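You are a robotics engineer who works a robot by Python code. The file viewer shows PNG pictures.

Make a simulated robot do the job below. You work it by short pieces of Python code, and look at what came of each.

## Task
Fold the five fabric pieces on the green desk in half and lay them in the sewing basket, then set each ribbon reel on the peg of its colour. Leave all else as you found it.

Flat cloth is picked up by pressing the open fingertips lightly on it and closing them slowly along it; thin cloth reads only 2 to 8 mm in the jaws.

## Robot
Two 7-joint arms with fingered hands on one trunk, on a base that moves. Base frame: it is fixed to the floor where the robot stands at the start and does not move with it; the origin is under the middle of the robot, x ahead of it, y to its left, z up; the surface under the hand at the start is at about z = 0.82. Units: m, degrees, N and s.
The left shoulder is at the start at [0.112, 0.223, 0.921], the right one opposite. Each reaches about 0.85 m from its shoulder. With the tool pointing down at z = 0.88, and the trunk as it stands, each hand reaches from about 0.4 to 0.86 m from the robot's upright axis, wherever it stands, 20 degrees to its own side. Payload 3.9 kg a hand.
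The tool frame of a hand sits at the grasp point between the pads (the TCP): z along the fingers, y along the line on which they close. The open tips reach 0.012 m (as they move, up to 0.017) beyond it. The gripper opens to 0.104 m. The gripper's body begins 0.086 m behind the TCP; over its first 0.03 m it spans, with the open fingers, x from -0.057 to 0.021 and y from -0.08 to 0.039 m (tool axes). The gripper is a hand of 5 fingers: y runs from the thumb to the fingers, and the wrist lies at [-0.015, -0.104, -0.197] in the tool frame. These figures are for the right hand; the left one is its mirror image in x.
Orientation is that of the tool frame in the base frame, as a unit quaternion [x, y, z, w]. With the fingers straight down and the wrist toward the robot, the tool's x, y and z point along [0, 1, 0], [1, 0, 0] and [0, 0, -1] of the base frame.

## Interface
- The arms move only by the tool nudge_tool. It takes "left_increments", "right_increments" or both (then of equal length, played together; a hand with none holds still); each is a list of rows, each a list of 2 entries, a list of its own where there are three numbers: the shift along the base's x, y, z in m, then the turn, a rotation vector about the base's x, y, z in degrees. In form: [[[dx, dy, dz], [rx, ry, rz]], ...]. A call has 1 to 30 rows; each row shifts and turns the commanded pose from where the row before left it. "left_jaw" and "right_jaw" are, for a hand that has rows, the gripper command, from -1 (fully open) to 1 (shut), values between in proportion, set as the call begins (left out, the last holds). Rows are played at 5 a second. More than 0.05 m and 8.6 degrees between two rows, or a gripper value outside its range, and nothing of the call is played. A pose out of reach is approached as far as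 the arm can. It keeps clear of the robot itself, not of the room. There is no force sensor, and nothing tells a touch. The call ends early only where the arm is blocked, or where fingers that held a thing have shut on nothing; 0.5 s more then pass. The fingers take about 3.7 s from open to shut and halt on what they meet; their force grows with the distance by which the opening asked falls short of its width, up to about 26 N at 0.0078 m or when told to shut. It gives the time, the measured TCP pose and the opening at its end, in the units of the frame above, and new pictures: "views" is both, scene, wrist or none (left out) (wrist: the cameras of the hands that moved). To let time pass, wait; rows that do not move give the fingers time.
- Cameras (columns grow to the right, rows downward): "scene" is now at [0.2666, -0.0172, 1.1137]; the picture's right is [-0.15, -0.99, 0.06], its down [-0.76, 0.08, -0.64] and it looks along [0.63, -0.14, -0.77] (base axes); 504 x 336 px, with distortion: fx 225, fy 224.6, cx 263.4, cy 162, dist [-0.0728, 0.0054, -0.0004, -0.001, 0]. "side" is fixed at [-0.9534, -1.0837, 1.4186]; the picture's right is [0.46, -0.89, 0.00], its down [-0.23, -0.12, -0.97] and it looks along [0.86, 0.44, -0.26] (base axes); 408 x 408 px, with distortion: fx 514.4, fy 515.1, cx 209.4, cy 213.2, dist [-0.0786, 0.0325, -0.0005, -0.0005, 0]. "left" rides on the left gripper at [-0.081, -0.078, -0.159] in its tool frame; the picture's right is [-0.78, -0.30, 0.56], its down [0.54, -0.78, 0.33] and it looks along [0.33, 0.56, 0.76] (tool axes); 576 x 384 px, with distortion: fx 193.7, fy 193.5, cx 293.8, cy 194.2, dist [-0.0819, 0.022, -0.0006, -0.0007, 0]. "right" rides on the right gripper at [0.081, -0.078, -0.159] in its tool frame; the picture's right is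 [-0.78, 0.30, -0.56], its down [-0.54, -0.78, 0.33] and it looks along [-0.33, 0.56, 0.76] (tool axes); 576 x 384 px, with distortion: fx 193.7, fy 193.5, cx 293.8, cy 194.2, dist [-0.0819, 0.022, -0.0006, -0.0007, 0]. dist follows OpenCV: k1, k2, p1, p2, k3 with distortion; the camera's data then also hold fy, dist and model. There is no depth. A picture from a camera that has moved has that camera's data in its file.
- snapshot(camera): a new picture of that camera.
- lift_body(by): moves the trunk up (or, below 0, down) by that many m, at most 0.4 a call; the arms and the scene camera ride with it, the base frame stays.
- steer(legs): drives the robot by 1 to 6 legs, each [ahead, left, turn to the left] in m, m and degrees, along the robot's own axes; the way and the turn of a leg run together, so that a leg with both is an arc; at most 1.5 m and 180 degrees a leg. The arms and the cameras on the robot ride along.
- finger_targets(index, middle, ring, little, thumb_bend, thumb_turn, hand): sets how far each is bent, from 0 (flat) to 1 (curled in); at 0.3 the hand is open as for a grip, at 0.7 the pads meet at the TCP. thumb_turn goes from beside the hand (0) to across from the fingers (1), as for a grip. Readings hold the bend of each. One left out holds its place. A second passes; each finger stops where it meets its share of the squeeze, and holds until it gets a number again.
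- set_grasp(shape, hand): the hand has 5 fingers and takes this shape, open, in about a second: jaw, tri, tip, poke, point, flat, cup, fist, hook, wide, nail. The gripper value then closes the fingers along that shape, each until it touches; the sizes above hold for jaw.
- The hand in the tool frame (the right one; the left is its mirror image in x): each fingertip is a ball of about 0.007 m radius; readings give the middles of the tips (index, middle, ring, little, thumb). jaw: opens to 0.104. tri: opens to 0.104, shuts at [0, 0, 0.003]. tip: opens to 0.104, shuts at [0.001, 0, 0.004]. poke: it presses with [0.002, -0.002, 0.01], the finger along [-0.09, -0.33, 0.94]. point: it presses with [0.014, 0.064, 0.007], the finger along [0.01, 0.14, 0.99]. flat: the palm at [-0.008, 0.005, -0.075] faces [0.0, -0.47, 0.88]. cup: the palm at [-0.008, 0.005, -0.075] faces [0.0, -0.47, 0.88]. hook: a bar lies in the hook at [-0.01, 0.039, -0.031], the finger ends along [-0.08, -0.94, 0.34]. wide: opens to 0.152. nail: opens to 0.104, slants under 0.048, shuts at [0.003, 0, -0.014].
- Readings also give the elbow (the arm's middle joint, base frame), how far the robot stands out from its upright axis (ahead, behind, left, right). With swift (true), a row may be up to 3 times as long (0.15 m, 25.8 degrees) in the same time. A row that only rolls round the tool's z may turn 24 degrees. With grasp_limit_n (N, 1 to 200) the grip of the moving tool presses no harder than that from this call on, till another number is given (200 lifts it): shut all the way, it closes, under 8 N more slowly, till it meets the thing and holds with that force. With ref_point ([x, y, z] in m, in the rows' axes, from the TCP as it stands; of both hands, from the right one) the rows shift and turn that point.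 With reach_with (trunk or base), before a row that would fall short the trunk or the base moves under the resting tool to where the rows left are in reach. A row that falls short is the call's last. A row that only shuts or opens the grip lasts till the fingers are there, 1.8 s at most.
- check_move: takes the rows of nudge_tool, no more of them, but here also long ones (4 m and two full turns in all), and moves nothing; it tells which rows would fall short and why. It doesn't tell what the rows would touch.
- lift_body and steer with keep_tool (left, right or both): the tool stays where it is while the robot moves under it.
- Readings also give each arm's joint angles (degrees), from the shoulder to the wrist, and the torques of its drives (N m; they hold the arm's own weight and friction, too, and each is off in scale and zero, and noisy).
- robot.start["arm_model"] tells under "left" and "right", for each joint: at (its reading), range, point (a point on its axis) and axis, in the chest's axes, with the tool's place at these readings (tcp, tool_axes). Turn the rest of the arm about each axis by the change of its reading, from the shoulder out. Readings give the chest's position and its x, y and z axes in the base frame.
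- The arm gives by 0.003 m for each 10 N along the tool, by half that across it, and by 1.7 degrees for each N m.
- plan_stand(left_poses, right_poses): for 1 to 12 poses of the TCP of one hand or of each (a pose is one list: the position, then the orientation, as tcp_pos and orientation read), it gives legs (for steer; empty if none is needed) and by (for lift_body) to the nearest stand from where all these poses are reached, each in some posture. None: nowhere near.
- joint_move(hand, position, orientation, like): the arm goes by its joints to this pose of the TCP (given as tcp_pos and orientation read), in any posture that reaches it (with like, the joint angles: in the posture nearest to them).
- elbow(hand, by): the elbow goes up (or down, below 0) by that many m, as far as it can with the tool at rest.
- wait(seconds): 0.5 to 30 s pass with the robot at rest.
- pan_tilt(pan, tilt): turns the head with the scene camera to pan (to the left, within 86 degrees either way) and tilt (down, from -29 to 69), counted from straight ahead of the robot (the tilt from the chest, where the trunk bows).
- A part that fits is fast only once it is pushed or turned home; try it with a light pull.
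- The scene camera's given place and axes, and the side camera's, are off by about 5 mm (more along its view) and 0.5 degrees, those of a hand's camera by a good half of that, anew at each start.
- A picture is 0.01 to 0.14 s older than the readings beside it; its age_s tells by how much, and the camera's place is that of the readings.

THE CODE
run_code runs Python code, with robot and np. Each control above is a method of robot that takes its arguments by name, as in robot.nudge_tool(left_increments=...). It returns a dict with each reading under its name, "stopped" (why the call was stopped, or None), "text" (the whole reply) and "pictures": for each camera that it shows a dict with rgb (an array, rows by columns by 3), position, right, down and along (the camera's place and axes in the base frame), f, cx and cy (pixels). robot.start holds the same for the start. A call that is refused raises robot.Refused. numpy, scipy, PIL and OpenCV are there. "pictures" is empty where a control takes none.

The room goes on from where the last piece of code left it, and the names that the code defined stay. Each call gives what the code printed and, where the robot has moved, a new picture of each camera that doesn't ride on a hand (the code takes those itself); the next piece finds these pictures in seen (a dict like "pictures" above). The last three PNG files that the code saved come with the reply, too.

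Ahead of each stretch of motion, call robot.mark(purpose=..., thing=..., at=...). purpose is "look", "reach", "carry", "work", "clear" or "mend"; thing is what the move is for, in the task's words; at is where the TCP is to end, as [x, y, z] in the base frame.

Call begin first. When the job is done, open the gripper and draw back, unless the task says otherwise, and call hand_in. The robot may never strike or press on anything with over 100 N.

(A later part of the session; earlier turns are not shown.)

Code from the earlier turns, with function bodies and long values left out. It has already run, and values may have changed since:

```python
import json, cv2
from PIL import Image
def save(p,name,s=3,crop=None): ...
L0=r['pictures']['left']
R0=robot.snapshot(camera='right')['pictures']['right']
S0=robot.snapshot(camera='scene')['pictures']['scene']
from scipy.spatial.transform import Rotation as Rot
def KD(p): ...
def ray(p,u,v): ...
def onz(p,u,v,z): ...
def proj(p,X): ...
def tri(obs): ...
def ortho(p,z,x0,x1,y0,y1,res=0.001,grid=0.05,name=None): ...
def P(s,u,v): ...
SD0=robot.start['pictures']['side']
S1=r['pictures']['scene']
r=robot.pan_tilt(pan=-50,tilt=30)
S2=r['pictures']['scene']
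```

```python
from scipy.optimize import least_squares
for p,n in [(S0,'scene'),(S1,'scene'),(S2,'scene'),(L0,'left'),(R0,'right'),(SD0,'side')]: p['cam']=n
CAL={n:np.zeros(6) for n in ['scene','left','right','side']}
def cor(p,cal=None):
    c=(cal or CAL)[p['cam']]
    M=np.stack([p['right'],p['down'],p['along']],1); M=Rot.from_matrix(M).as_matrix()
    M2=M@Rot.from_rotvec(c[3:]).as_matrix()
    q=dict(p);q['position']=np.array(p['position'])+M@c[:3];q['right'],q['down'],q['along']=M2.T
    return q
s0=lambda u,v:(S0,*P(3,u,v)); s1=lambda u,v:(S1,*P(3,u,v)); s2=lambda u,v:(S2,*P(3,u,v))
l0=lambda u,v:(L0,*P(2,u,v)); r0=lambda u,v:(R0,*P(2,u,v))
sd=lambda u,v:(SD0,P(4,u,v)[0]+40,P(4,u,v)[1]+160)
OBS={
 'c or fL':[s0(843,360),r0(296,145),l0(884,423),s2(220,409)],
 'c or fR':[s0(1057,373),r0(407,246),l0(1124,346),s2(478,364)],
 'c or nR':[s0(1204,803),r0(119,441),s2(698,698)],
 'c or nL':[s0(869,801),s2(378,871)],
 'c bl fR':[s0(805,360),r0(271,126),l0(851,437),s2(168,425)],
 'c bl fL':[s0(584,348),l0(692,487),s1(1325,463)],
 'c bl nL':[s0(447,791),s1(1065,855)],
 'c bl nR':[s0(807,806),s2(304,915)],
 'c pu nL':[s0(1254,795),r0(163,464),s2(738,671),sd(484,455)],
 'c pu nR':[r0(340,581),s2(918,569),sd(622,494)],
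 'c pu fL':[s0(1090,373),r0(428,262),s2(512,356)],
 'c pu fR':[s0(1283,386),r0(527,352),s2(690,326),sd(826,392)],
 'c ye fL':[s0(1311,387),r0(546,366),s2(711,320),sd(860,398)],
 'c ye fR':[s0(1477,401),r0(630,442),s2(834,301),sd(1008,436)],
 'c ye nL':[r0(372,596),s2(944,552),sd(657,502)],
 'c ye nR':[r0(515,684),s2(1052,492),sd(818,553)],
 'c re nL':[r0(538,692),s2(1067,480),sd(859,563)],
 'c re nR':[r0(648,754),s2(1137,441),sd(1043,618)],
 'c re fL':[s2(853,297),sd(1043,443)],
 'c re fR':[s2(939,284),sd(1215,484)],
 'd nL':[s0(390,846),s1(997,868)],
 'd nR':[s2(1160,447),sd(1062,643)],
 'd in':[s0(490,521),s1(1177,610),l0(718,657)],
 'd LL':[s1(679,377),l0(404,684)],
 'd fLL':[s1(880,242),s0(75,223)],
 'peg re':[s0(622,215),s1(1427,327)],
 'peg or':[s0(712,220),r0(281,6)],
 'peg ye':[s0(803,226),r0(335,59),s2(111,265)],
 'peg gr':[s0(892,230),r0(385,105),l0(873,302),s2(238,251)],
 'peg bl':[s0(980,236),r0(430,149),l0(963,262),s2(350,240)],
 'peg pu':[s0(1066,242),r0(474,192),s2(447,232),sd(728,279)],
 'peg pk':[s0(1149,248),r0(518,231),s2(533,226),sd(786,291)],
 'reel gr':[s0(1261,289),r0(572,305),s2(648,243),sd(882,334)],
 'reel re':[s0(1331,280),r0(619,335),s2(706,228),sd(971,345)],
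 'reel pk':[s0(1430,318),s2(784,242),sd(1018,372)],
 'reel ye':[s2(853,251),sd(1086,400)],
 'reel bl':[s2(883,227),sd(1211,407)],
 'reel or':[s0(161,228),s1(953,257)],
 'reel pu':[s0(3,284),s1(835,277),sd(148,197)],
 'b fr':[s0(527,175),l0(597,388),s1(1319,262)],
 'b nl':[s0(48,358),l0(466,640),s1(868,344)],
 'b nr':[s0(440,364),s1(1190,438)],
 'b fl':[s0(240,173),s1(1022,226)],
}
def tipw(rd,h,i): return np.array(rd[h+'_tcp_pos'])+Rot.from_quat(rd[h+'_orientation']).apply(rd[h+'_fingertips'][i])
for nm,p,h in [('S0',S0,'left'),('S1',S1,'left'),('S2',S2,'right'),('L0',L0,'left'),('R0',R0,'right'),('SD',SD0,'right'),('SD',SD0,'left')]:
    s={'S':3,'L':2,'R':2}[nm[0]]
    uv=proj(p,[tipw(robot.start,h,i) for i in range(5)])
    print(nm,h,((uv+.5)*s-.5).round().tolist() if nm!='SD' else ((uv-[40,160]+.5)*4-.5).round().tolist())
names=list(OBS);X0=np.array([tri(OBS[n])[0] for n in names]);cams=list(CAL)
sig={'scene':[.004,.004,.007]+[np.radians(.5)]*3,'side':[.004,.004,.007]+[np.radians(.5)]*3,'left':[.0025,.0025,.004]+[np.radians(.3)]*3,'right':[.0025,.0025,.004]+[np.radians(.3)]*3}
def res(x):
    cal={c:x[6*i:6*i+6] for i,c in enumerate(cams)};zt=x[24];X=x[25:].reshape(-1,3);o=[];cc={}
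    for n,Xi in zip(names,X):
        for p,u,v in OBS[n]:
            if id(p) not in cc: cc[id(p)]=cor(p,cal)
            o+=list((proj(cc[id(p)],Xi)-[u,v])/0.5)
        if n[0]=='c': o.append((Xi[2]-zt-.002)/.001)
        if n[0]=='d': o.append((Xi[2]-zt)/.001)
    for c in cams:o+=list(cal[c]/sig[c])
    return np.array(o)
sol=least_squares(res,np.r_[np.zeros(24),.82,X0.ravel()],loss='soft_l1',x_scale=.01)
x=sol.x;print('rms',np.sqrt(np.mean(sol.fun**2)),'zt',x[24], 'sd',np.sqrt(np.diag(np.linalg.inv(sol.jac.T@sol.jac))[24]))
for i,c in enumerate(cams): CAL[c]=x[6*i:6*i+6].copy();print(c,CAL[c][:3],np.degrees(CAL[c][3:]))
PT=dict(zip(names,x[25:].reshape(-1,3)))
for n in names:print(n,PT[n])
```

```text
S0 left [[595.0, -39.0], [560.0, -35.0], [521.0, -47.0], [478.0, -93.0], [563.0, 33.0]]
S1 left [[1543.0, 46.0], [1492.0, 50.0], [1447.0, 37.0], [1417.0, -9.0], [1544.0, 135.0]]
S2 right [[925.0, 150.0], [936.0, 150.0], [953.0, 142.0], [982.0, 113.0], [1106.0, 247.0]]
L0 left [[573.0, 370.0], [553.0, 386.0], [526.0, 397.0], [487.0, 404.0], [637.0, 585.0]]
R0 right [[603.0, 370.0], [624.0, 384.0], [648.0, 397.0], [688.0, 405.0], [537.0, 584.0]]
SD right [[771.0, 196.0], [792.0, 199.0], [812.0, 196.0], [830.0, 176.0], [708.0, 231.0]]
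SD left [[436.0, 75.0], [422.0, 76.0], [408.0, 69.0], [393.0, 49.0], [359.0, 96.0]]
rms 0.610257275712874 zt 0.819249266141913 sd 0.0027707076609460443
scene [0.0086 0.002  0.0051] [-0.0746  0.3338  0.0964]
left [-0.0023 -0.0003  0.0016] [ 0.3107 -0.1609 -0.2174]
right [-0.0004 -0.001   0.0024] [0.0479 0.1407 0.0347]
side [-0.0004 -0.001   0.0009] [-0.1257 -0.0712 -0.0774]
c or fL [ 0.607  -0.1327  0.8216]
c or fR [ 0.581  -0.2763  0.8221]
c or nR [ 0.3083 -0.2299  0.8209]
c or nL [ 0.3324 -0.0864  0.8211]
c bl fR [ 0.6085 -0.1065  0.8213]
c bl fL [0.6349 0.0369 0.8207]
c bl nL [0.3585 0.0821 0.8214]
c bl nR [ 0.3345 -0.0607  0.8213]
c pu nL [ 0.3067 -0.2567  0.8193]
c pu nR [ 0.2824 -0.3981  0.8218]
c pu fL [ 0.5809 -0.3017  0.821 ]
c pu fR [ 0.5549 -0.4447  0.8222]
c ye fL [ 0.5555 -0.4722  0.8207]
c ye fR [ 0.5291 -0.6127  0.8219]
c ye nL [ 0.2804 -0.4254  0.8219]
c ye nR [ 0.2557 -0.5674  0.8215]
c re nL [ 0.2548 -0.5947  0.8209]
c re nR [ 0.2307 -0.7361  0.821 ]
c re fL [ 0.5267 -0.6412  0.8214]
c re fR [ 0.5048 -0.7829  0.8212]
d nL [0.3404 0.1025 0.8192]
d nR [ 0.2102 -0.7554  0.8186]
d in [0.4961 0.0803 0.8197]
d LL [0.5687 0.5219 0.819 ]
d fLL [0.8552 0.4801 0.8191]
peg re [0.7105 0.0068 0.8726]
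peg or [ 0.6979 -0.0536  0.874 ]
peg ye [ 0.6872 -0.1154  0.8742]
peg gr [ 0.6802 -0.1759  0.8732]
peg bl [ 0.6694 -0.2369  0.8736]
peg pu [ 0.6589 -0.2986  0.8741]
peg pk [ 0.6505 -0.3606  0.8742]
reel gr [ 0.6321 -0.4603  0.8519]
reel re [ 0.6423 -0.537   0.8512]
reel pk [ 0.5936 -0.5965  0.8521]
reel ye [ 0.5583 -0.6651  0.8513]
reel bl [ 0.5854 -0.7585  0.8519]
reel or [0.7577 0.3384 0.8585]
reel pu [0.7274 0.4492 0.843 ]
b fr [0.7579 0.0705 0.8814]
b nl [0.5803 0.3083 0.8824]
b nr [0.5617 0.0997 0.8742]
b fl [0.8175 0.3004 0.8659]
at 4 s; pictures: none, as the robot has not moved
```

```python
TH=np.radians(-9.2); RD=Rot.from_euler('z',TH)
def D(a,l,z): return RD.apply([a,l,z])
def toD(X): return RD.inv().apply(np.asarray(X,float))
ZT=0.819
def orthoD(p,z,a0,a1,l0,l1,res=0.001,grid=0.05,name=None,raw=False):
    q=dict(p if raw else cor(p))
    for k in ['position','right','down','along']: q[k]=toD(q[k])
    return ortho(q,z,a0,a1,l0,l1,res,grid,name)
for n in names: print(n,toD(PT[n]))
a=orthoD(S1,ZT,.45,.85,.1,.65,res=.0008); b=orthoD(S1,.88,.45,.85,.1,.65,res=.0008)
c=orthoD(S0,ZT,.45,.85,.1,.65,res=.0008); d=orthoD(S0,.88,.45,.85,.1,.65,res=.0008)
e=orthoD(L0,ZT,.45,.85,.1,.65,res=.0008); f=orthoD(L0,.88,.45,.85,.1,.65,res=.0008)
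Image.fromarray(np.vstack([np.hstack([a,b]),np.hstack([c,d]),np.hstack([e,f])])).save('o1.png')
orthoD(S0,ZT+.002,.3,.66,-.38,.17,res=.0004,name='o2.png',grid=0)
AM=robot.start['arm_model']
def fk(h,q):
    m=AM[h];R=np.eye(3);t=np.zeros(3);pts=[];axs=[]
    for i in range(7):
        p=np.array(m['point'][i]);ax=np.array(m['axis'][i]);ax=ax/np.linalg.norm(ax)
        pts.append(R@p+t);axs.append(R@ax)
        Ri=Rot.from_rotvec(ax*np.radians(q[i]-m['at'][i])).as_matrix()
        t=t+R@(p-Ri@p);R=R@Ri
    return R@np.array(m['tcp'])+t, R@np.array(m['tool_axes']).T, np.array(pts),np.array(axs)
for h in ['left','right']:
    p,R,pts,axs=fk(h,AM[h]['at']);C=np.array(robot.start['chest axes']).T;c0=np.array(robot.start['chest position'])
    print(h,C@p+c0,(pts@C.T+c0))
    print(np.linalg.norm(pts[3]-pts[1]),np.linalg.norm(pts[5]-pts[3]), R.T@(pts[5]-p),R.T@(pts[6]-p),R.T@axs[6])
```

```text
c or fL [ 0.6204 -0.034   0.8216]
c or fR [ 0.6177 -0.1799  0.8221]
c or nR [ 0.3411 -0.1776  0.8209]
c or nL [ 0.342  -0.0321  0.8211]
c bl fR [ 0.6177 -0.0079  0.8213]
c bl fL [0.6208 0.138  0.8207]
c bl nL [0.3407 0.1383 0.8214]
c bl nR [ 0.3399 -0.0064  0.8213]
c pu nL [ 0.3438 -0.2044  0.8193]
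c pu nR [ 0.3425 -0.3478  0.8218]
c pu fL [ 0.6217 -0.2049  0.821 ]
c pu fR [ 0.6188 -0.3503  0.8222]
c ye fL [ 0.6239 -0.3773  0.8207]
c ye fR [ 0.6203 -0.5203  0.8219]
c ye nL [ 0.3448 -0.3751  0.8219]
c ye nR [ 0.3431 -0.5192  0.8215]
c re nL [ 0.3466 -0.5463  0.8209]
c re nR [ 0.3454 -0.6897  0.821 ]
c re fL [ 0.6225 -0.5488  0.8214]
c re fR [ 0.6234 -0.6921  0.8212]
d nL [0.3196 0.1556 0.8192]
d nR [ 0.3283 -0.7121  0.8186]
d in [0.4769 0.1586 0.8197]
d LL [0.4779 0.6061 0.819 ]
d fLL [0.7675 0.6106 0.8191]
peg re [0.7003 0.1204 0.8726]
peg or [0.6975 0.0587 0.874 ]
peg ye [ 0.6968 -0.004   0.8742]
peg gr [ 0.6996 -0.0649  0.8732]
peg bl [ 0.6987 -0.1269  0.8736]
peg pu [ 0.6982 -0.1894  0.8741]
peg pk [ 0.6998 -0.252   0.8742]
reel gr [ 0.6975 -0.3534  0.8519]
reel re [ 0.7199 -0.4274  0.8512]
reel pk [ 0.6813 -0.4939  0.8521]
reel ye [ 0.6575 -0.5673  0.8513]
reel bl [ 0.6992 -0.6552  0.8519]
reel or [0.6938 0.4552 0.8585]
reel pu [0.6462 0.5598 0.843 ]
b fr [0.7369 0.1908 0.8814]
b nl [0.5235 0.3971 0.8824]
b nr [0.5385 0.1882 0.8742]
b fl [0.759  0.4272 0.8659]
left [0.6022 0.0199 1.0399] [[0.1115 0.1535 0.9206]
 [0.1115 0.223  0.9206]
 [0.1917 0.2455 0.9728]
 [0.3807 0.2789 1.0999]
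 [0.4283 0.2079 1.1495]
 [0.4976 0.0353 1.237 ]
 [0.5307 0.0352 1.1931]]
0.32823199112822626 0.3030351464764442 [ 0.015  -0.1044 -0.1973] [ 0.015  -0.0714 -0.1533] [-0.0001 -0.6018 -0.7986]
right [ 0.3684 -0.4528  1.0308] [[ 0.1115 -0.1536  0.9206]
 [ 0.1115 -0.2231  0.9206]
 [ 0.0774 -0.3068  0.9589]
 [ 0.0134 -0.503   1.0609]
 [ 0.0915 -0.503   1.1215]
 [ 0.2638 -0.4676  1.228 ]
 [ 0.2969 -0.4677  1.184 ]]
0.3281577212256325 0.3031289659534371 [-0.015  -0.1044 -0.1973] [-0.015  -0.0714 -0.1533] [0.     0.6018 0.7986]
at 4 s; pictures: o1.png, o2.png
```

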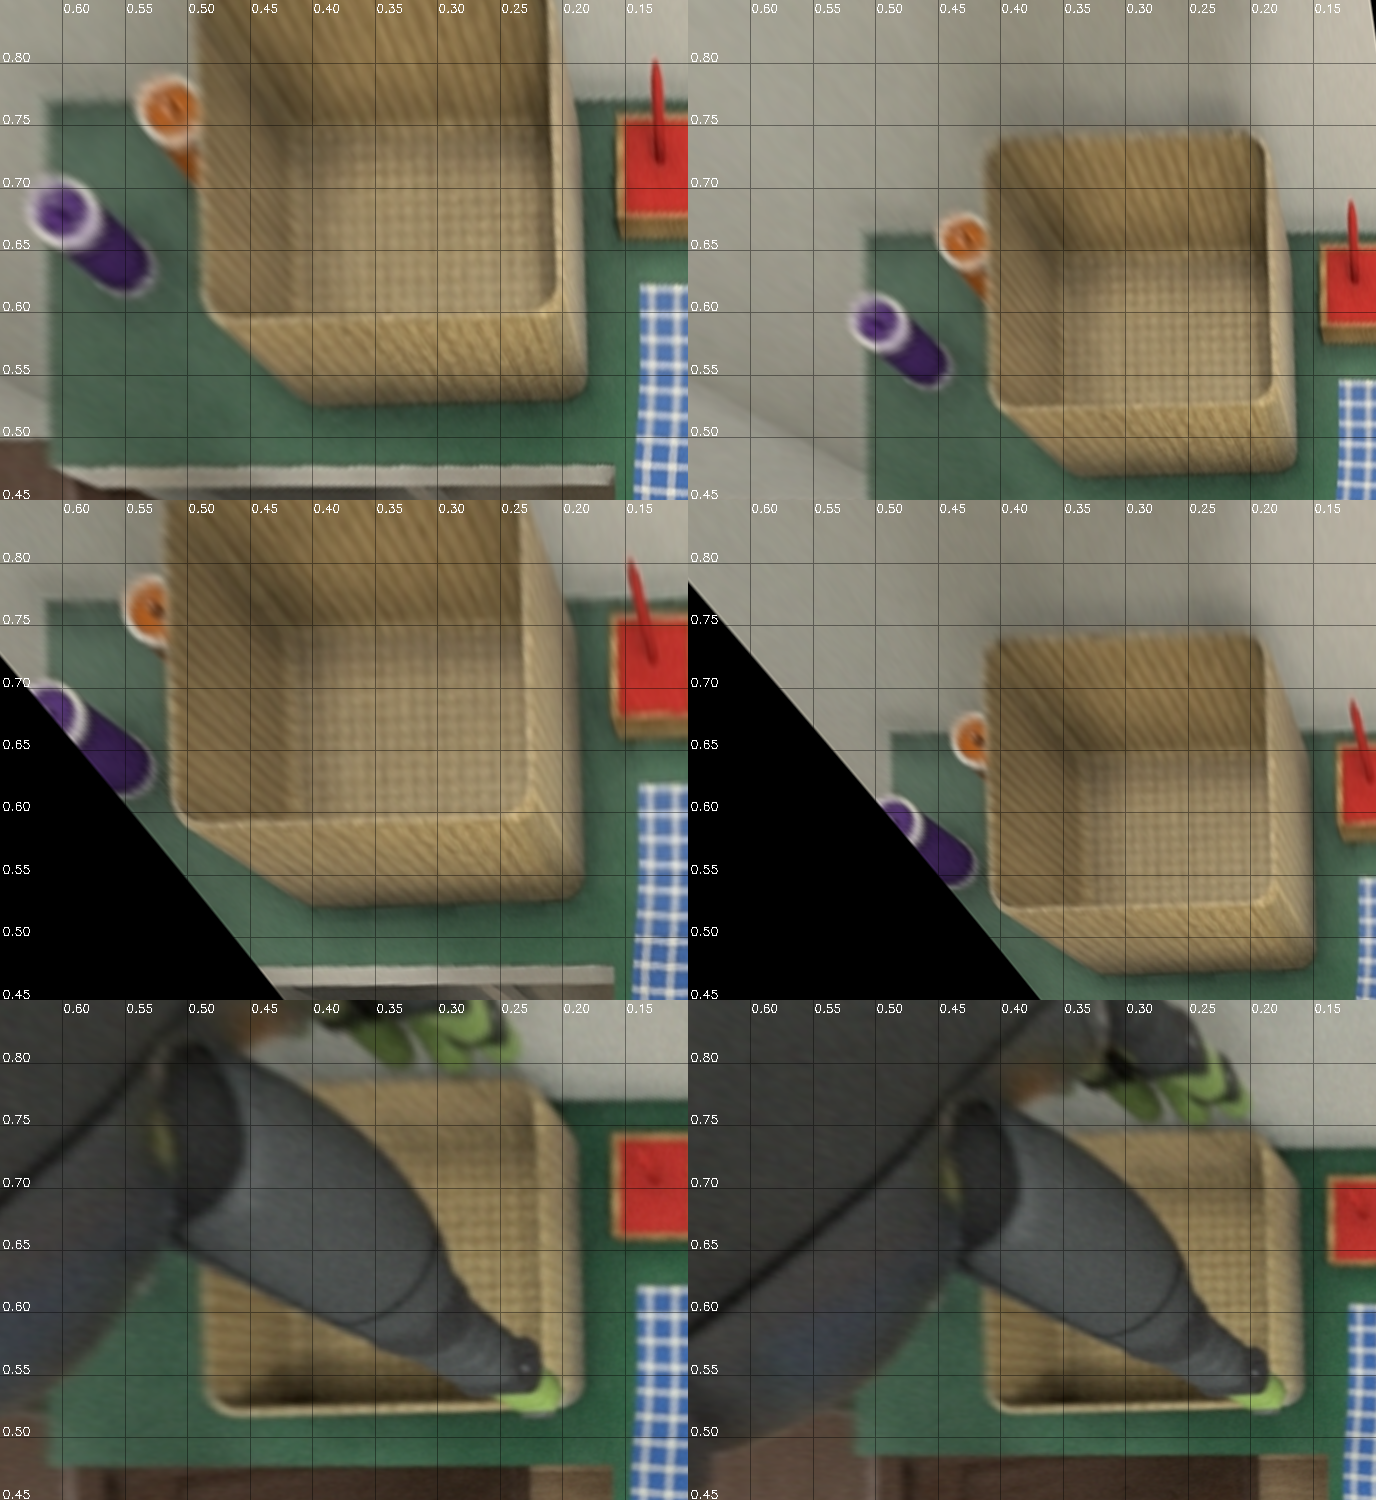

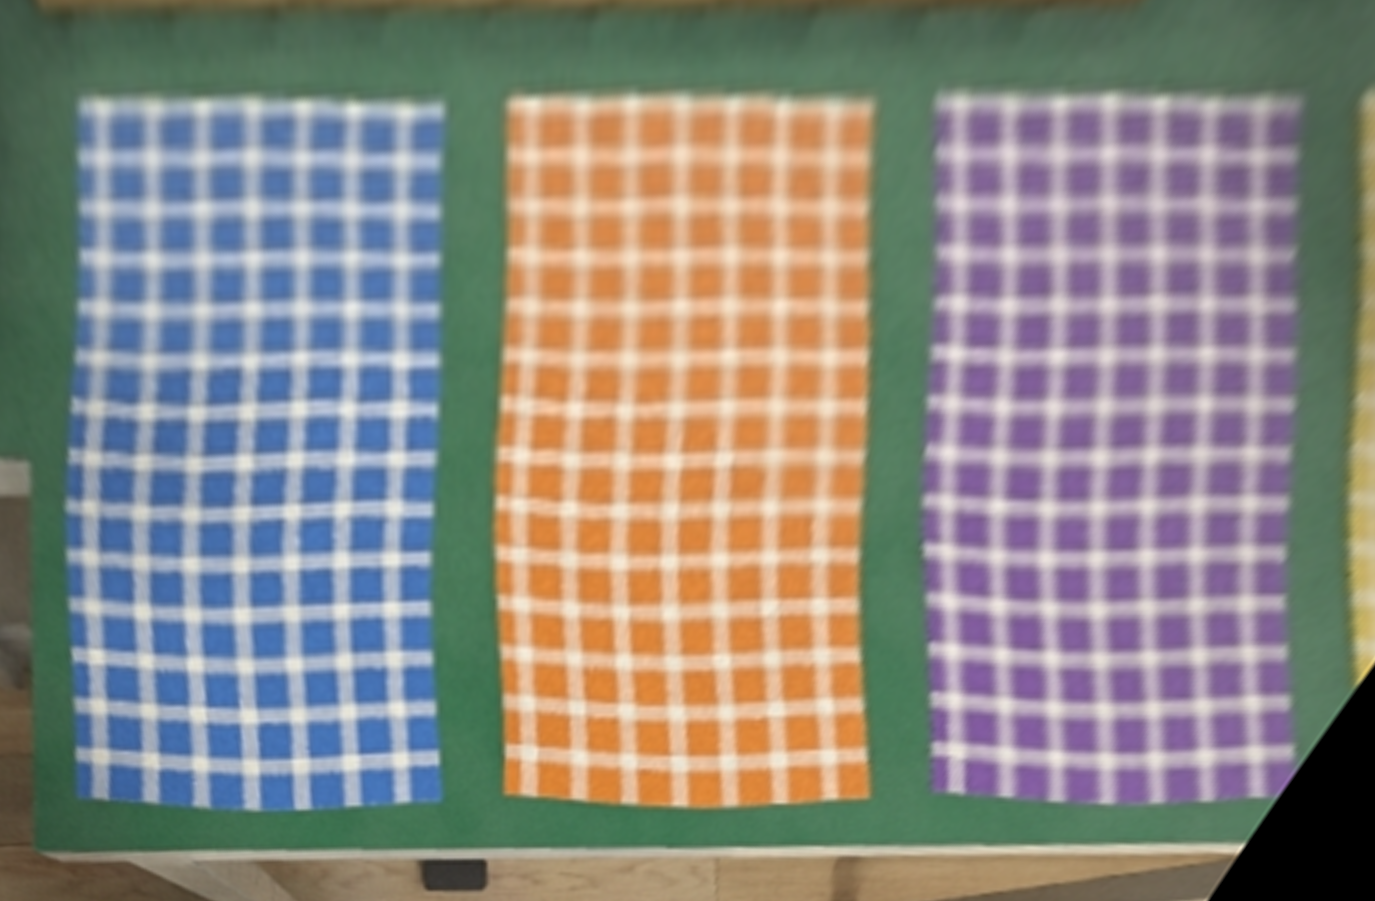

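```python
from scipy.interpolate import PchipInterpolator
from scipy.spatial.transform import Slerp
RDOWN=Rot.from_matrix(np.array([[0,1,0],[1,0,0],[0,0,-1.]]).T)
def ORI(yaw=0,pitch=0,roll=0):
    # desk axes; yaw to the left, pitch>0: fingertips swing ahead, roll>0: fingertips swing to the left
    return RD*Rot.from_euler('z',yaw,degrees=True)*Rot.from_euler('y',-pitch,degrees=True)*Rot.from_euler('x',roll,degrees=True)*RDOWN
RDG=r
CMD={h:[np.array(robot.start[h+'_tcp_pos']),Rot.from_quat(robot.start[h+'_orientation'])] for h in ['left','right']}
def sync(h):
    CMD[h]=[np.array(RDG[h+'_tcp_pos']),Rot.from_quat(RDG[h+'_orientation'])]
def path(start,wps,step=0.04,astep=7.5,n=None,ease=True):
    Ps=[start[0]]+[np.asarray(w[0],float) for w in wps];Rs=[start[1]]
    for w in wps: Rs.append(w[1] if w[1] is not None else Rs[-1])
    d=[max(np.linalg.norm(Ps[i+1]-Ps[i])/(wps[i][2] if len(wps[i])>2 else step),np.degrees((Rs[i+1]*Rs[i].inv()).magnitude())/astep,1e-3) for i in range(len(wps))]
    s=np.r_[0,np.cumsum(d)];f=PchipInterpolator(s,np.array(Ps));g=Slerp(s,Rot.concatenate(Rs))
    N=n or max(1,int(np.ceil(s[-1]))+(1 if ease and s[-1]>1.5 else 0))
    while True:
        w=np.ones(N)
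        if ease and N>2: w[0]=w[-1]=.5
        t=np.clip(np.r_[0,np.cumsum(w)/w.sum()*s[-1]],0,s[-1]);pp=f(t);rr=g(t)
        rows=[[list(map(float,pp[i+1]-pp[i])),list(map(float,(rr[i+1]*rr[i].inv()).as_rotvec(degrees=True)))] for i in range(N)]
        if all(np.linalg.norm(a)<.0495 and np.linalg.norm(b)<8.5 for a,b in rows): return rows
        N+=1
def brief(r,hs=('left','right')):
    for h in hs:
        R=Rot.from_quat(r[h+'_orientation'])
        print(h,'t',r['time_s'],'desk',toD(r[h+'_tcp_pos']),'err',np.array(r[h+'_tcp_pos'])-CMD[h][0],'rot',(R*CMD[h][1].inv()).as_rotvec(degrees=True).round(1),'w',r[h+'_width'],'q',r[h+'_joint angles'],'elb',toD(r[h+'_elbow']).round(2))
    if r['stopped']: print('STOPPED',r['stopped'],'\n',r['text'])
def tag(pics):
    for k,p in pics.items(): p['cam']=k
    return pics
def play(left=None,right=None,lj=None,rj=None,quiet=False,**kw):
    global RDG
    n=max(len(left or []),len(right or []));Z=[[0,0,0],[0,0,0]]
    for i in range(0,n,30):
        a=dict(kw)
        for h,rows,j in [('left',left,lj),('right',right,rj)]:
            if rows is not None:
                a[h+'_increments']=(rows+[Z]*(n-len(rows)))[i:i+30]
                if j is not None:a[h+'_jaw']=float(j)
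        r=robot.nudge_tool(**a);RDG=r
        hs=[h for h in ['left','right'] if h+'_increments' in a]
        for h in hs:
            for dp,dr in a[h+'_increments']: CMD[h]=[CMD[h][0]+dp,Rot.from_rotvec(dr,degrees=True)*CMD[h][1]]
        if r['stopped']: break
    if not quiet or r['stopped']: brief(r,hs)
    if r['stopped']:
        for h in hs: sync(h)
        raise RuntimeError('stopped')
    return r
def go(h,wps,w=None,step=.04,n=None,ease=True,**kw):
    rows=path(CMD[h],wps,step,n=n,ease=ease)
    return play(**{h:rows,h[0]+'j':None if w is None else JAW(w)},**kw)
def JAW(w): return float(np.clip(1-2*w/.104,-1,1))
def snap(c):
    p=robot.snapshot(camera=c)['pictures'][c];p['cam']=c;return p
def chk(h,wps,start=None):
    rows=[];p,R=start or CMD[h]
    for w in wps:
        R2=w[1] if w[1] is not None else R
        rows.append([list(map(float,w[0]-p)),list(map(float,(R2*R.inv()).as_rotvec(degrees=True)))]);p,R=w[0],R2
    return robot.check_move(**{h+'_increments':rows})['text']
for nm,l in [('blue',.068),('orange',-.104),('purple',-.275)]:
    print(nm,'left',chk('left',[(D(.48,l,.9),ORI()),(D(.48,l,.83),None),(D(.48,l,1.03),None),(D(.68,.3,1.03),None),(D(.68,.3,.96),None),(D(.57,.3,.85),ORI(0,20))]))
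for nm,l in [('purple',-.275),('red',-.617)]:
    print(nm,'right',chk('right',[(D(.48,l,.9),ORI()),(D(.48,l,.83),None),(D(.48,l,1.03),None),(D(.6,.3,1.03),None)]))
```

```text
blue left every row is in reach
left fingertips at the last pose, as now bent (base frame): [[0.663, 0.191, 0.868], [0.667, 0.208, 0.868], [0.67, 0.225, 0.872], [0.663, 0.241, 0.889], [0.555, 0.215, 0.829]]
orange left every row is in reach
left fingertips at the last pose, as now bent (base frame): [[0.663, 0.191, 0.868], [0.667, 0.208, 0.868], [0.67, 0.225, 0.872], [0.663, 0.241, 0.889], [0.555, 0.215, 0.829]]
purple left left hand would fall short: row 1, 2, 3, 4 (row 1: the arm would meet the robot's body; short by 0.161 m and 3.0 degrees; another posture of the arm reaches the last pose; with reach_with the robot looks for a place from which the rows are in reach)
left fingertips at the last pose, as now bent (base frame): [[0.663, 0.191, 0.868], [0.667, 0.208, 0.868], [0.67, 0.225, 0.872], [0.663, 0.241, 0.889], [0.556, 0.215, 0.829]]
purple right right hand would fall short: row 4 (row 4: joint 2 at its end (1 is at the shoulder); short by 0.346 m and 0.0 degrees; no clear posture reaches the last pose from here; it does with the base 0.071 m ahead and 0.071 to the left and the trunk moved by 0.15; with reach_with the robot looks for a place from which the rows are in reach)
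right fingertips at the last pose, as now bent (base frame): [[0.697, 0.198, 1.028], [0.696, 0.181, 1.027], [0.693, 0.164, 1.032], [0.689, 0.15, 1.051], [0.581, 0.211, 1.029]]
red right right hand would fall short: row 4 (row 4: joint 2 at its end (1 is at the shoulder); short by 0.347 m and 0.0 degrees; no clear posture reaches the last pose from here; it does with the base 0.071 m ahead and 0.071 to the left and the trunk moved by 0.15; with reach_with the robot looks for a place from which the rows are in reach)
right fingertips at the last pose, as now bent (base frame): [[0.697, 0.198, 1.028], [0.696, 0.181, 1.027], [0.693, 0.164, 1.032], [0.689, 0.15, 1.051], [0.581, 0.211, 1.029]]
at 4 s; pictures: scene, side
```

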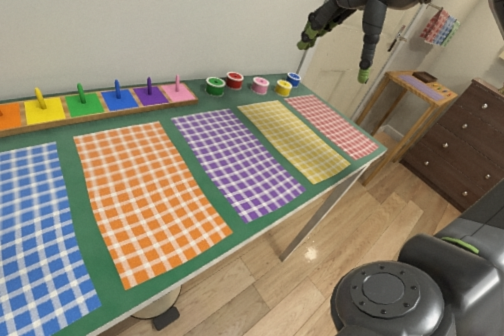

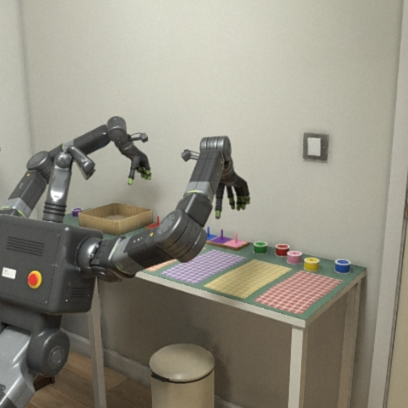

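```python
robot.mark(purpose='reach',thing='blue fabric piece',at=D(.479,.067,.833).tolist())
robot.pan_tilt(pan=3,tilt=27)
r=go('left',[(D(.485,.067,.90),ORI()),(D(.479,.067,.845),None,.025)],w=.055)
print(r['left_fingertips'],r['left_bend'],r['left_joint torques'])
print([toD(tipw(r,'left',i)).round(4).tolist() for i in range(5)])
L1=snap('left');S3=snap('scene');save(L1,'l.png',2);save(S3,'s.png',3)
```

```text
left t 8.0 desk [0.4784 0.0681 0.8463] err [-0.0005  0.0011  0.0013] rot [ 0.1 -0.2 -0.1] w 0.0547 q [130.2, 21.6, -84.9, 118.7, 74.3, -90.9, 88.0] elb [0.35 0.39 1.03]
[[-0.0061, 0.0345, 0.004], [0.0109, 0.0351, 0.0035], [0.0272, 0.0353, 0.0002], [0.0429, 0.0371, -0.0116], [-0.0002, -0.0341, 0.0028]] [0.49, 0.49, 0.49, 0.49, 0.5, 1.0] [12.36, 0.49, 8.69, -1.29, -0.79, -0.24, -0.21]
[[0.5129, 0.0619, 0.8424], [0.5135, 0.0789, 0.843], [0.5137, 0.0952, 0.8463], [0.5155, 0.1109, 0.8581], [0.4443, 0.0679, 0.8434]]
at 8 s; pictures: scene, side, l.png, s.png
```

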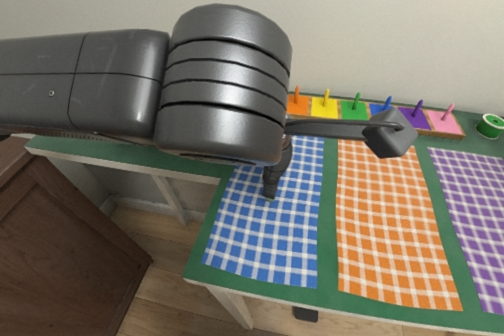

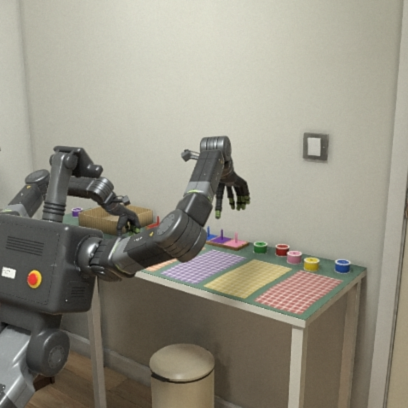

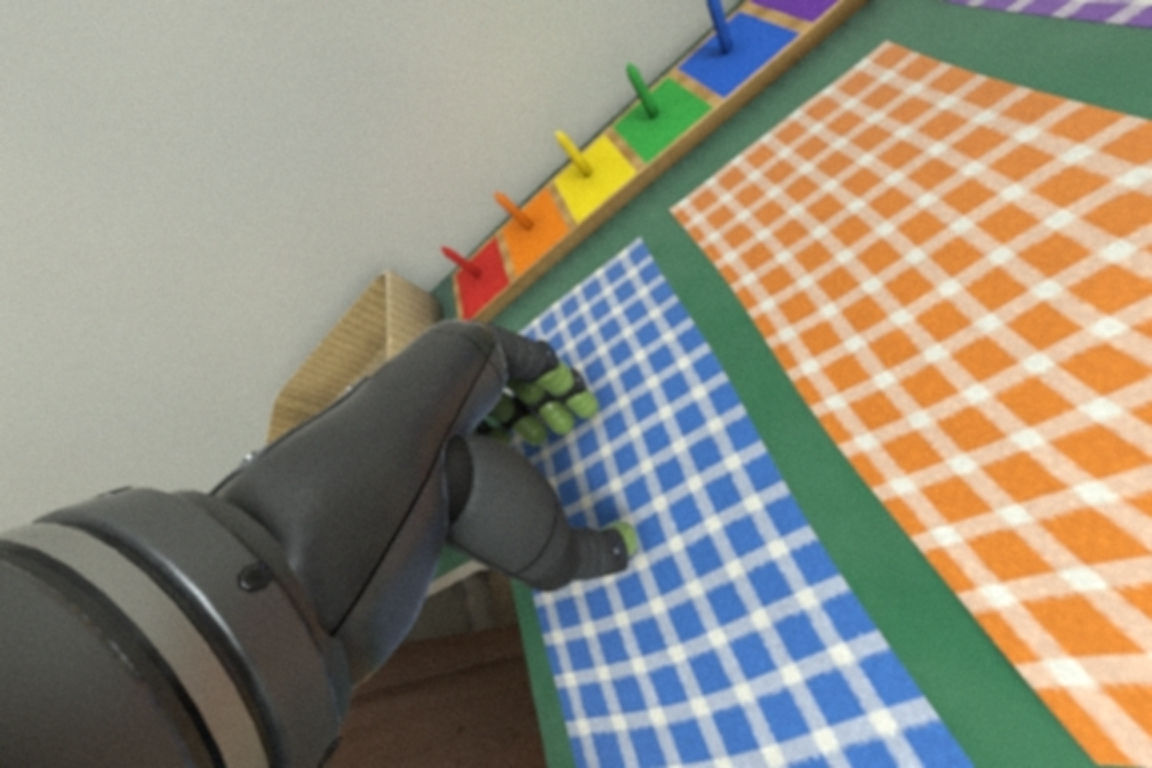

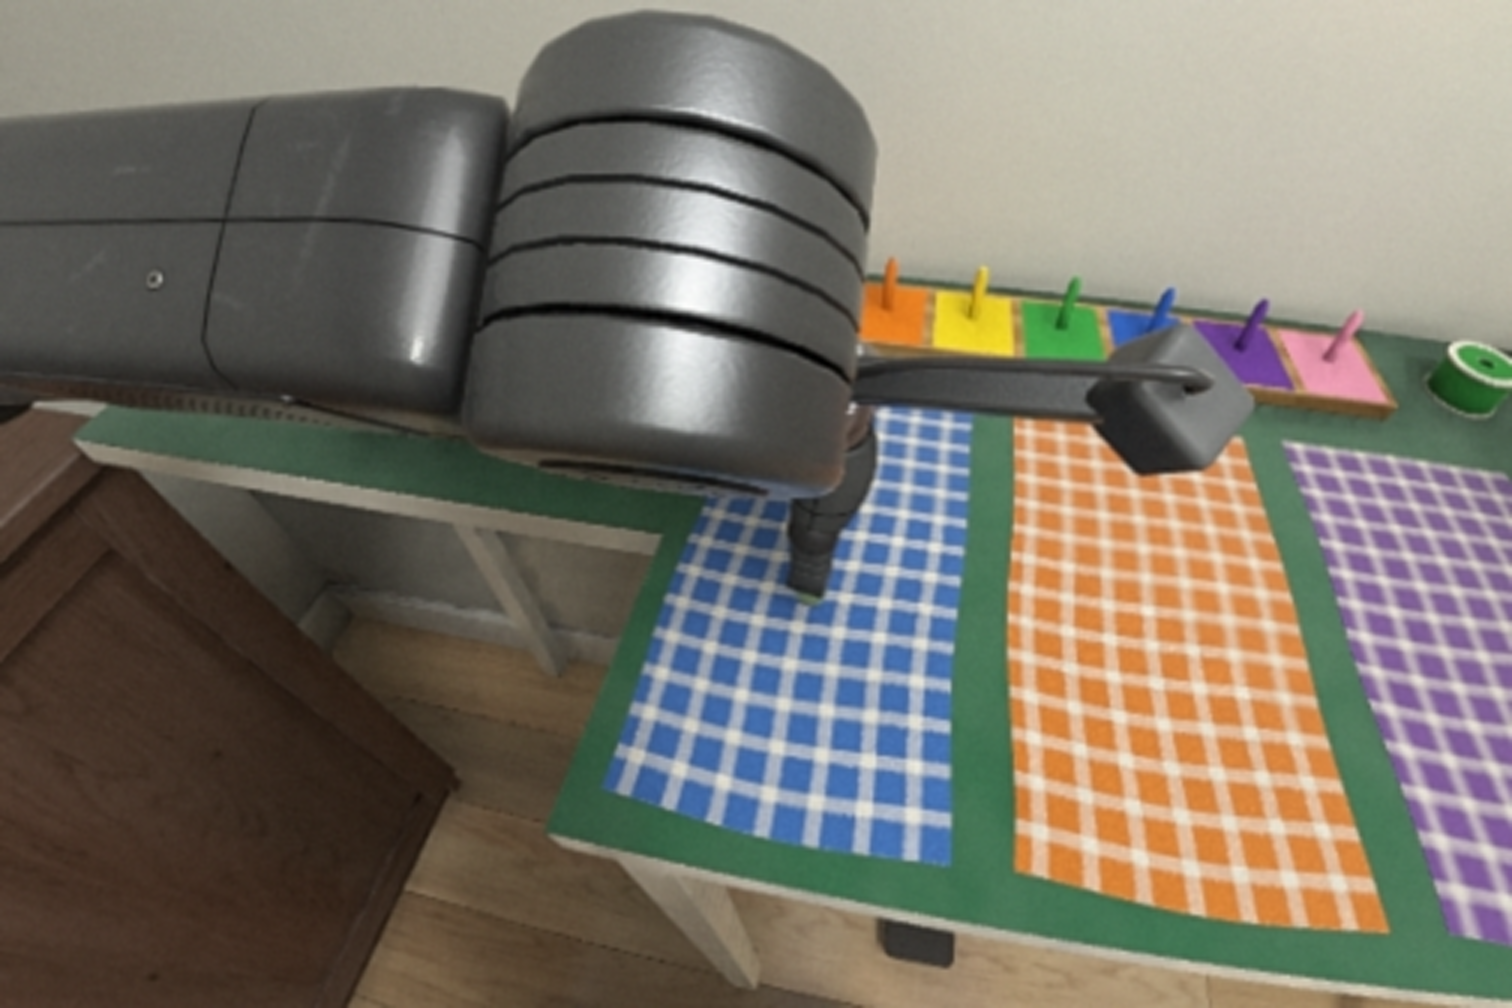

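```python
l1=lambda u,v:(L1,*P(2,u,v)); s3=lambda u,v:(S3,*P(3,u,v))
for n,o in {'c or fL':[l1(670,209)],'c or fR':[l1(888,40)],'c bl fR':[l1(640,238)],'c bl nL':[s3(605,789)],'c bl nR':[s3(949,864)],'c or nL':[s3(1015,871)],'c or nR':[s3(1390,932)],
 'peg re':[l1(445,249)],'peg or':[l1(498,194),s3(891,259)],'peg ye':[l1(559,133),s3(983,267)],'peg gr':[l1(631,65),s3(1076,279)],'peg bl':[s3(1171,289)],'peg pu':[s3(1265,301)],'peg pk':[s3(1358,312)],'c pu fL':[s3(1282,440)],'d nL':[s3(549,831)],'d LL':[s3(74,437)]}.items(): OBS[n]+=o
from scipy.sparse import lil_matrix
def gray(im): return im.min(2).astype(np.float32)
def planematch(p,q,pts,z,half=.014,sr=.005,res=.0005,thr=.8):
    out=[];pc,qc=cor(p),cor(q)
    for a,l in pts:
        A=gray(orthoD(p,z,a-half,a+half-1e-6,l-half,l+half-1e-6,res,0)[::1]);B=gray(orthoD(q,z,a-half-sr,a+half+sr-1e-6,l-half-sr,l+half+sr-1e-6,res,0))
        if A.min()==0 or B.min()==0 or A.std()<8: continue
        m=cv2.matchTemplate(B,A,cv2.TM_CCOEFF_NORMED);_,mx,_,(j,i)=cv2.minMaxLoc(m)
        if mx<thr or min(i,j)==0 or i==m.shape[0]-1 or j==m.shape[1]-1: continue
        di=.5*(m[i-1,j]-m[i+1,j])/(m[i-1,j]-2*m[i,j]+m[i+1,j]);dj=.5*(m[i,j-1]-m[i,j+1])/(m[i,j-1]-2*m[i,j]+m[i,j+1])
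        da=sr-(i+di)*res;dl=sr-(j+dj)*res
        out.append((p,proj(pc,D(a,l,z)),q,proj(qc,D(a+da,l+dl,z))))
    return out
CL={'blue':.067,'orange':-.105,'purple':-.276,'yellow':-.447,'red':-.618}
grid=[(a,c+dl) for c in CL.values() for a in np.linspace(.365,.595,6) for dl in(-.045,0,.045)]
import itertools
ims=[S0,S1,S2,S3,L0,L1,R0]
PM=[]
for p,q in itertools.combinations(ims,2):
    m=planematch(p,q,grid,ZT+.002)
    if m: PM.append((p,q,np.array([x[1] for x in m]),np.array([x[3] for x in m])))
print([len(m[2]) for m in PM])
def rays(p,uv):
    K,Dd=KD(p);n=cv2.undistortPointsIter(np.asarray(uv,float).reshape(-1,1,2),K,Dd,None,None,(3,60,1e-9))[:,0]
    return n[:,:1]*p['right']+n[:,1:]*p['down']+p['along']
def onzs(p,uv,z):
    d=rays(p,uv);return p['position']+d*((z-p['position'][2])/d[:,2:])
def BA(ztprior=None):
    global PT,ZC
    names=list(OBS);X0=np.array([PT[n] if n in PT else tri([(cor(p),u,v) for p,u,v in OBS[n]])[0] for n in names])
    allp={id(p):p for n in names for p,_,_ in OBS[n]};allp.update({id(p):p for m in PM for p in m[:2]})
    byim={k:[(i,u,v) for i,n in enumerate(names) for p,u,v in OBS[n] if id(p)==k] for k in allp}
    byim={k:(np.array([b[0] for b in v]),np.array([b[1:] for b in v])) for k,v in byim.items() if v}
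    ic=[i for i,n in enumerate(names) if n[:2]=='c '];idk=[i for i,n in enumerate(names) if n[:2]=='d ']
    def res(x):
        cal={c:x[6*i:6*i+6] for i,c in enumerate(cams)};zc=x[24];X=x[25:].reshape(-1,3)
        cc={k:cor(p,cal) for k,p in allp.items()};o=[]
        for k,(ii,uv) in byim.items(): o.append(((proj(cc[k],X[ii])-uv)/.5).ravel())
        for p,q,a,b in PM: o.append(((proj(cc[id(q)],onzs(cc[id(p)],a,zc))-b)/.7).ravel())
        o+=[(X[ic,2]-zc)/.0007,(X[idk,2]-zc+.002)/.001]+[cal[c]/sig[c] for c in cams]
        if ztprior: o.append([(zc-ztprior)/.0005])
        return np.nan_to_num(np.concatenate(o))
    sol=least_squares(res,np.r_[np.concatenate([CAL[c] for c in cams]),ZT+.002,X0.ravel()],loss='soft_l1',x_scale=.01,max_nfev=30)
    x=sol.x;ZC=x[24];print('rms',np.sqrt(np.mean(sol.fun**2)),'cloth z',x[24],'sd',np.sqrt(np.diag(np.linalg.inv(sol.jac.T@sol.jac))[24]))
    for i,c in enumerate(cams): CAL[c]=x[6*i:6*i+6].copy();print(c,CAL[c][:3],np.degrees(CAL[c][3:]))
    PT=dict(zip(names,x[25:].reshape(-1,3)))
BA()
for n in PT:
    if n[:4] in('c bl','c or','peg '):print(n,toD(PT[n]))
print(proj(cor(L1),[tipw(r,'left',i) for i in range(5)])*2+.5)
```

```text
[11, 49, 34, 17, 23, 45, 1, 7, 8, 7, 2, 28, 9, 17, 61, 10, 17, 25, 15, 12, 15]
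rms 0.42261569061943505 cloth z 0.8212151519263731 sd 0.0015922469702473953
scene [0.0092 0.0011 0.0054] [-0.2414  0.5     0.1904]
left [ 0.0008 -0.0029  0.0041] [-0.1058 -0.0618 -0.0595]
right [ 0.0012 -0.0008  0.0028] [-0.141   0.0551  0.0356]
side [-0.0008 -0.0008  0.0018] [-0.1512 -0.013  -0.0233]
c or fL [ 0.62   -0.0358  0.8214]
c or fR [ 0.6178 -0.181   0.8212]
c or nR [ 0.3408 -0.1791  0.8212]
c or nL [ 0.3421 -0.0332  0.8211]
c bl fR [ 0.6172 -0.0098  0.8211]
c bl fL [0.62   0.1356 0.821 ]
c bl nL [0.3415 0.1372 0.8212]
c bl nR [ 0.3402 -0.0075  0.8212]
peg re [0.7008 0.1185 0.8714]
peg or [0.6975 0.0564 0.8735]
peg ye [ 0.6969 -0.0062  0.8739]
peg gr [ 0.6979 -0.0679  0.8735]
peg bl [ 0.6979 -0.1289  0.8734]
peg pu [ 0.6976 -0.1917  0.8737]
peg pk [ 0.6992 -0.2541  0.8736]
[[585.1974 407.3624]
 [560.5098 422.1581]
 [534.9604 434.9231]
 [499.6293 440.9059]
 [618.1042 536.9186]]
at 8 s; pictures: none, as the robot has not moved
```

```python
def force(r,h):
    q=r[h+'_joint angles'];p,R,pts,axs=fk(h,q);C=np.array(r['chest axes']).T
    J=np.array([np.cross(axs[i],p-pts[i]) for i in range(7)])@C.T
    return J,np.array(r[h+'_joint torques'])
def tipsz(r,h): return np.array([tipw(r,h,i)[2] for i in range(5)])
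J0,T0=force(r,'left')
for z in [.834,.8315,.8295]:
    r=go('left',[(D(.4795,.066,z),None,.006)],quiet=True)
    J,T=force(r,'left')
    print(z,toD(r['left_tcp_pos']),r['left_orientation'],tipsz(r,'left'),r['left_bend'],r['left_width'],T,'Fz',(J[:,2]@(T0-T))/(J[:,2]@J[:,2]))
    if r['left_tcp_pos'][2]-z>.0025: break
save(snap('left'),'l.png',4,(200,150,400,330))
```

```text
0.834 [0.478  0.0673 0.8353] [0.762, 0.647, 0.002, 0.001] [0.8314 0.832  0.8353 0.8471 0.8324] [0.49, 0.49, 0.49, 0.49, 0.5, 1.0] 0.0547 [11.59  0.2   8.08 -1.44 -0.93 -0.13 -0.14] Fz 1.710535053922642
0.8315 [0.4778 0.0674 0.8331] [0.762, 0.647, 0.002, 0.001] [0.8292 0.8298 0.8331 0.8449 0.8302] [0.49, 0.49, 0.49, 0.49, 0.5, 1.0] 0.0547 [11.86  0.5   8.34 -1.35 -0.85 -0.14 -0.16] Fz 1.02993305924954
0.8295 [0.4783 0.0667 0.8322] [0.762, 0.647, 0.003, 0.002] [0.8284 0.828  0.8323 0.8441 0.8292] [0.49, 0.49, 0.49, 0.49, 0.5, 1.0] 0.0544 [11.51  0.18  7.31 -1.15 -0.57 -0.2  -0.15] Fz 3.000104994995329
at 10 s; pictures: scene, side, l.png
```

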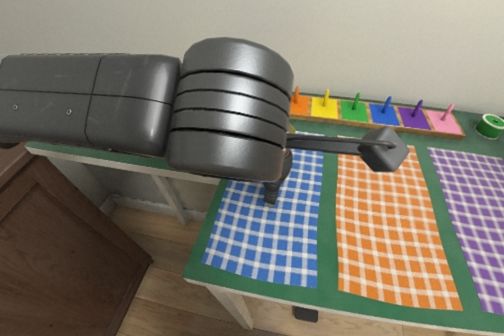

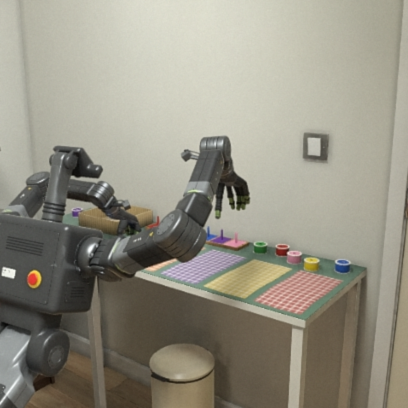

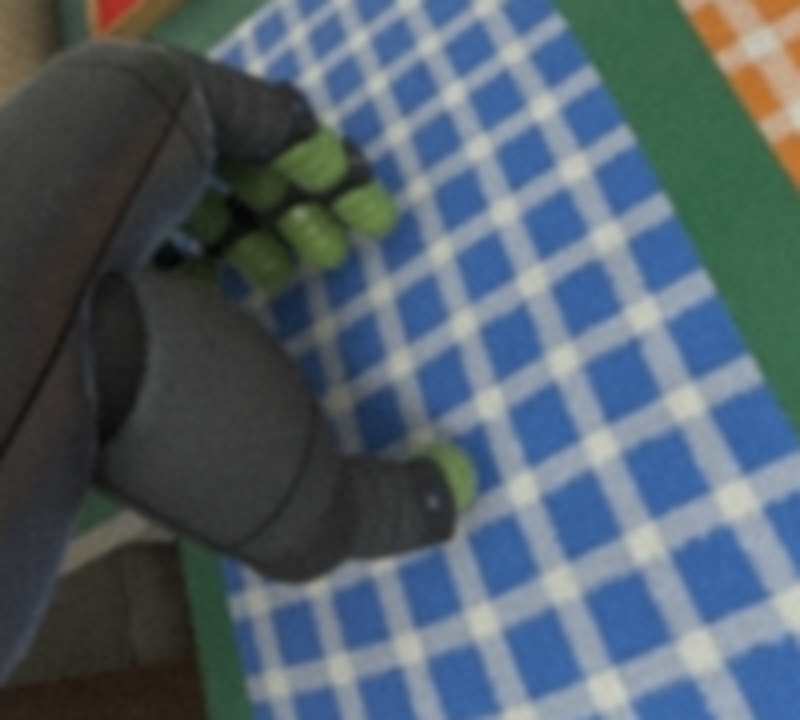

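```python
robot.mark(purpose='work',thing='blue fabric piece',at=D(.479,.067,.832).tolist())
Z=[[0,0,0],[0,0,0]]
r=go('left',[(D(.4795,.066,.829),ORI(0,.9))],quiet=True)
print(tipsz(r,'left'),r['left_tcp_pos'])
r=play(left=[Z]*3,lj=JAW(.028))
print(tipsz(r,'left'),r['left_fingertips'],r['left_bend'],r['left_joint torques'])
La=snap('left');Sa=snap('scene');save(La,'l.png',4,(200,100,480,384))
Image.fromarray(np.hstack([orthoD(La,ZC,.3,.66,-.06,.18,res=.0005),orthoD(Sa,ZC,.3,.66,-.06,.18,res=.0005)])).save('o1.png')
```

```text
[0.8289 0.8281 0.8326 0.8444 0.8289] [0.4827, -0.0108, 0.8323]
left t 12.4 desk [0.4786 0.0667 0.8315] err [-0.0008  0.0008  0.0025] rot [-0.3 -0.1 -0. ] w 0.0126 q [128.6, 21.7, -86.1, 120.3, 71.3, -90.2, 89.9] elb [0.35 0.39 1.02]
[0.8292 0.8282 0.8317 0.8436 0.8301] [[-0.0062, 0.0065, 0.0024], [0.0109, 0.0109, 0.0034], [0.0277, 0.0063, -0.0002], [0.0434, 0.0086, -0.0121], [-0.001, -0.0103, 0.0012]] [0.7, 0.68, 0.7, 0.7, 0.64, 1.0] [11.34, 0.24, 7.0, -1.21, -0.42, -0.27, -0.23]
at 12 s; pictures: scene, side, l.png, o1.png
```

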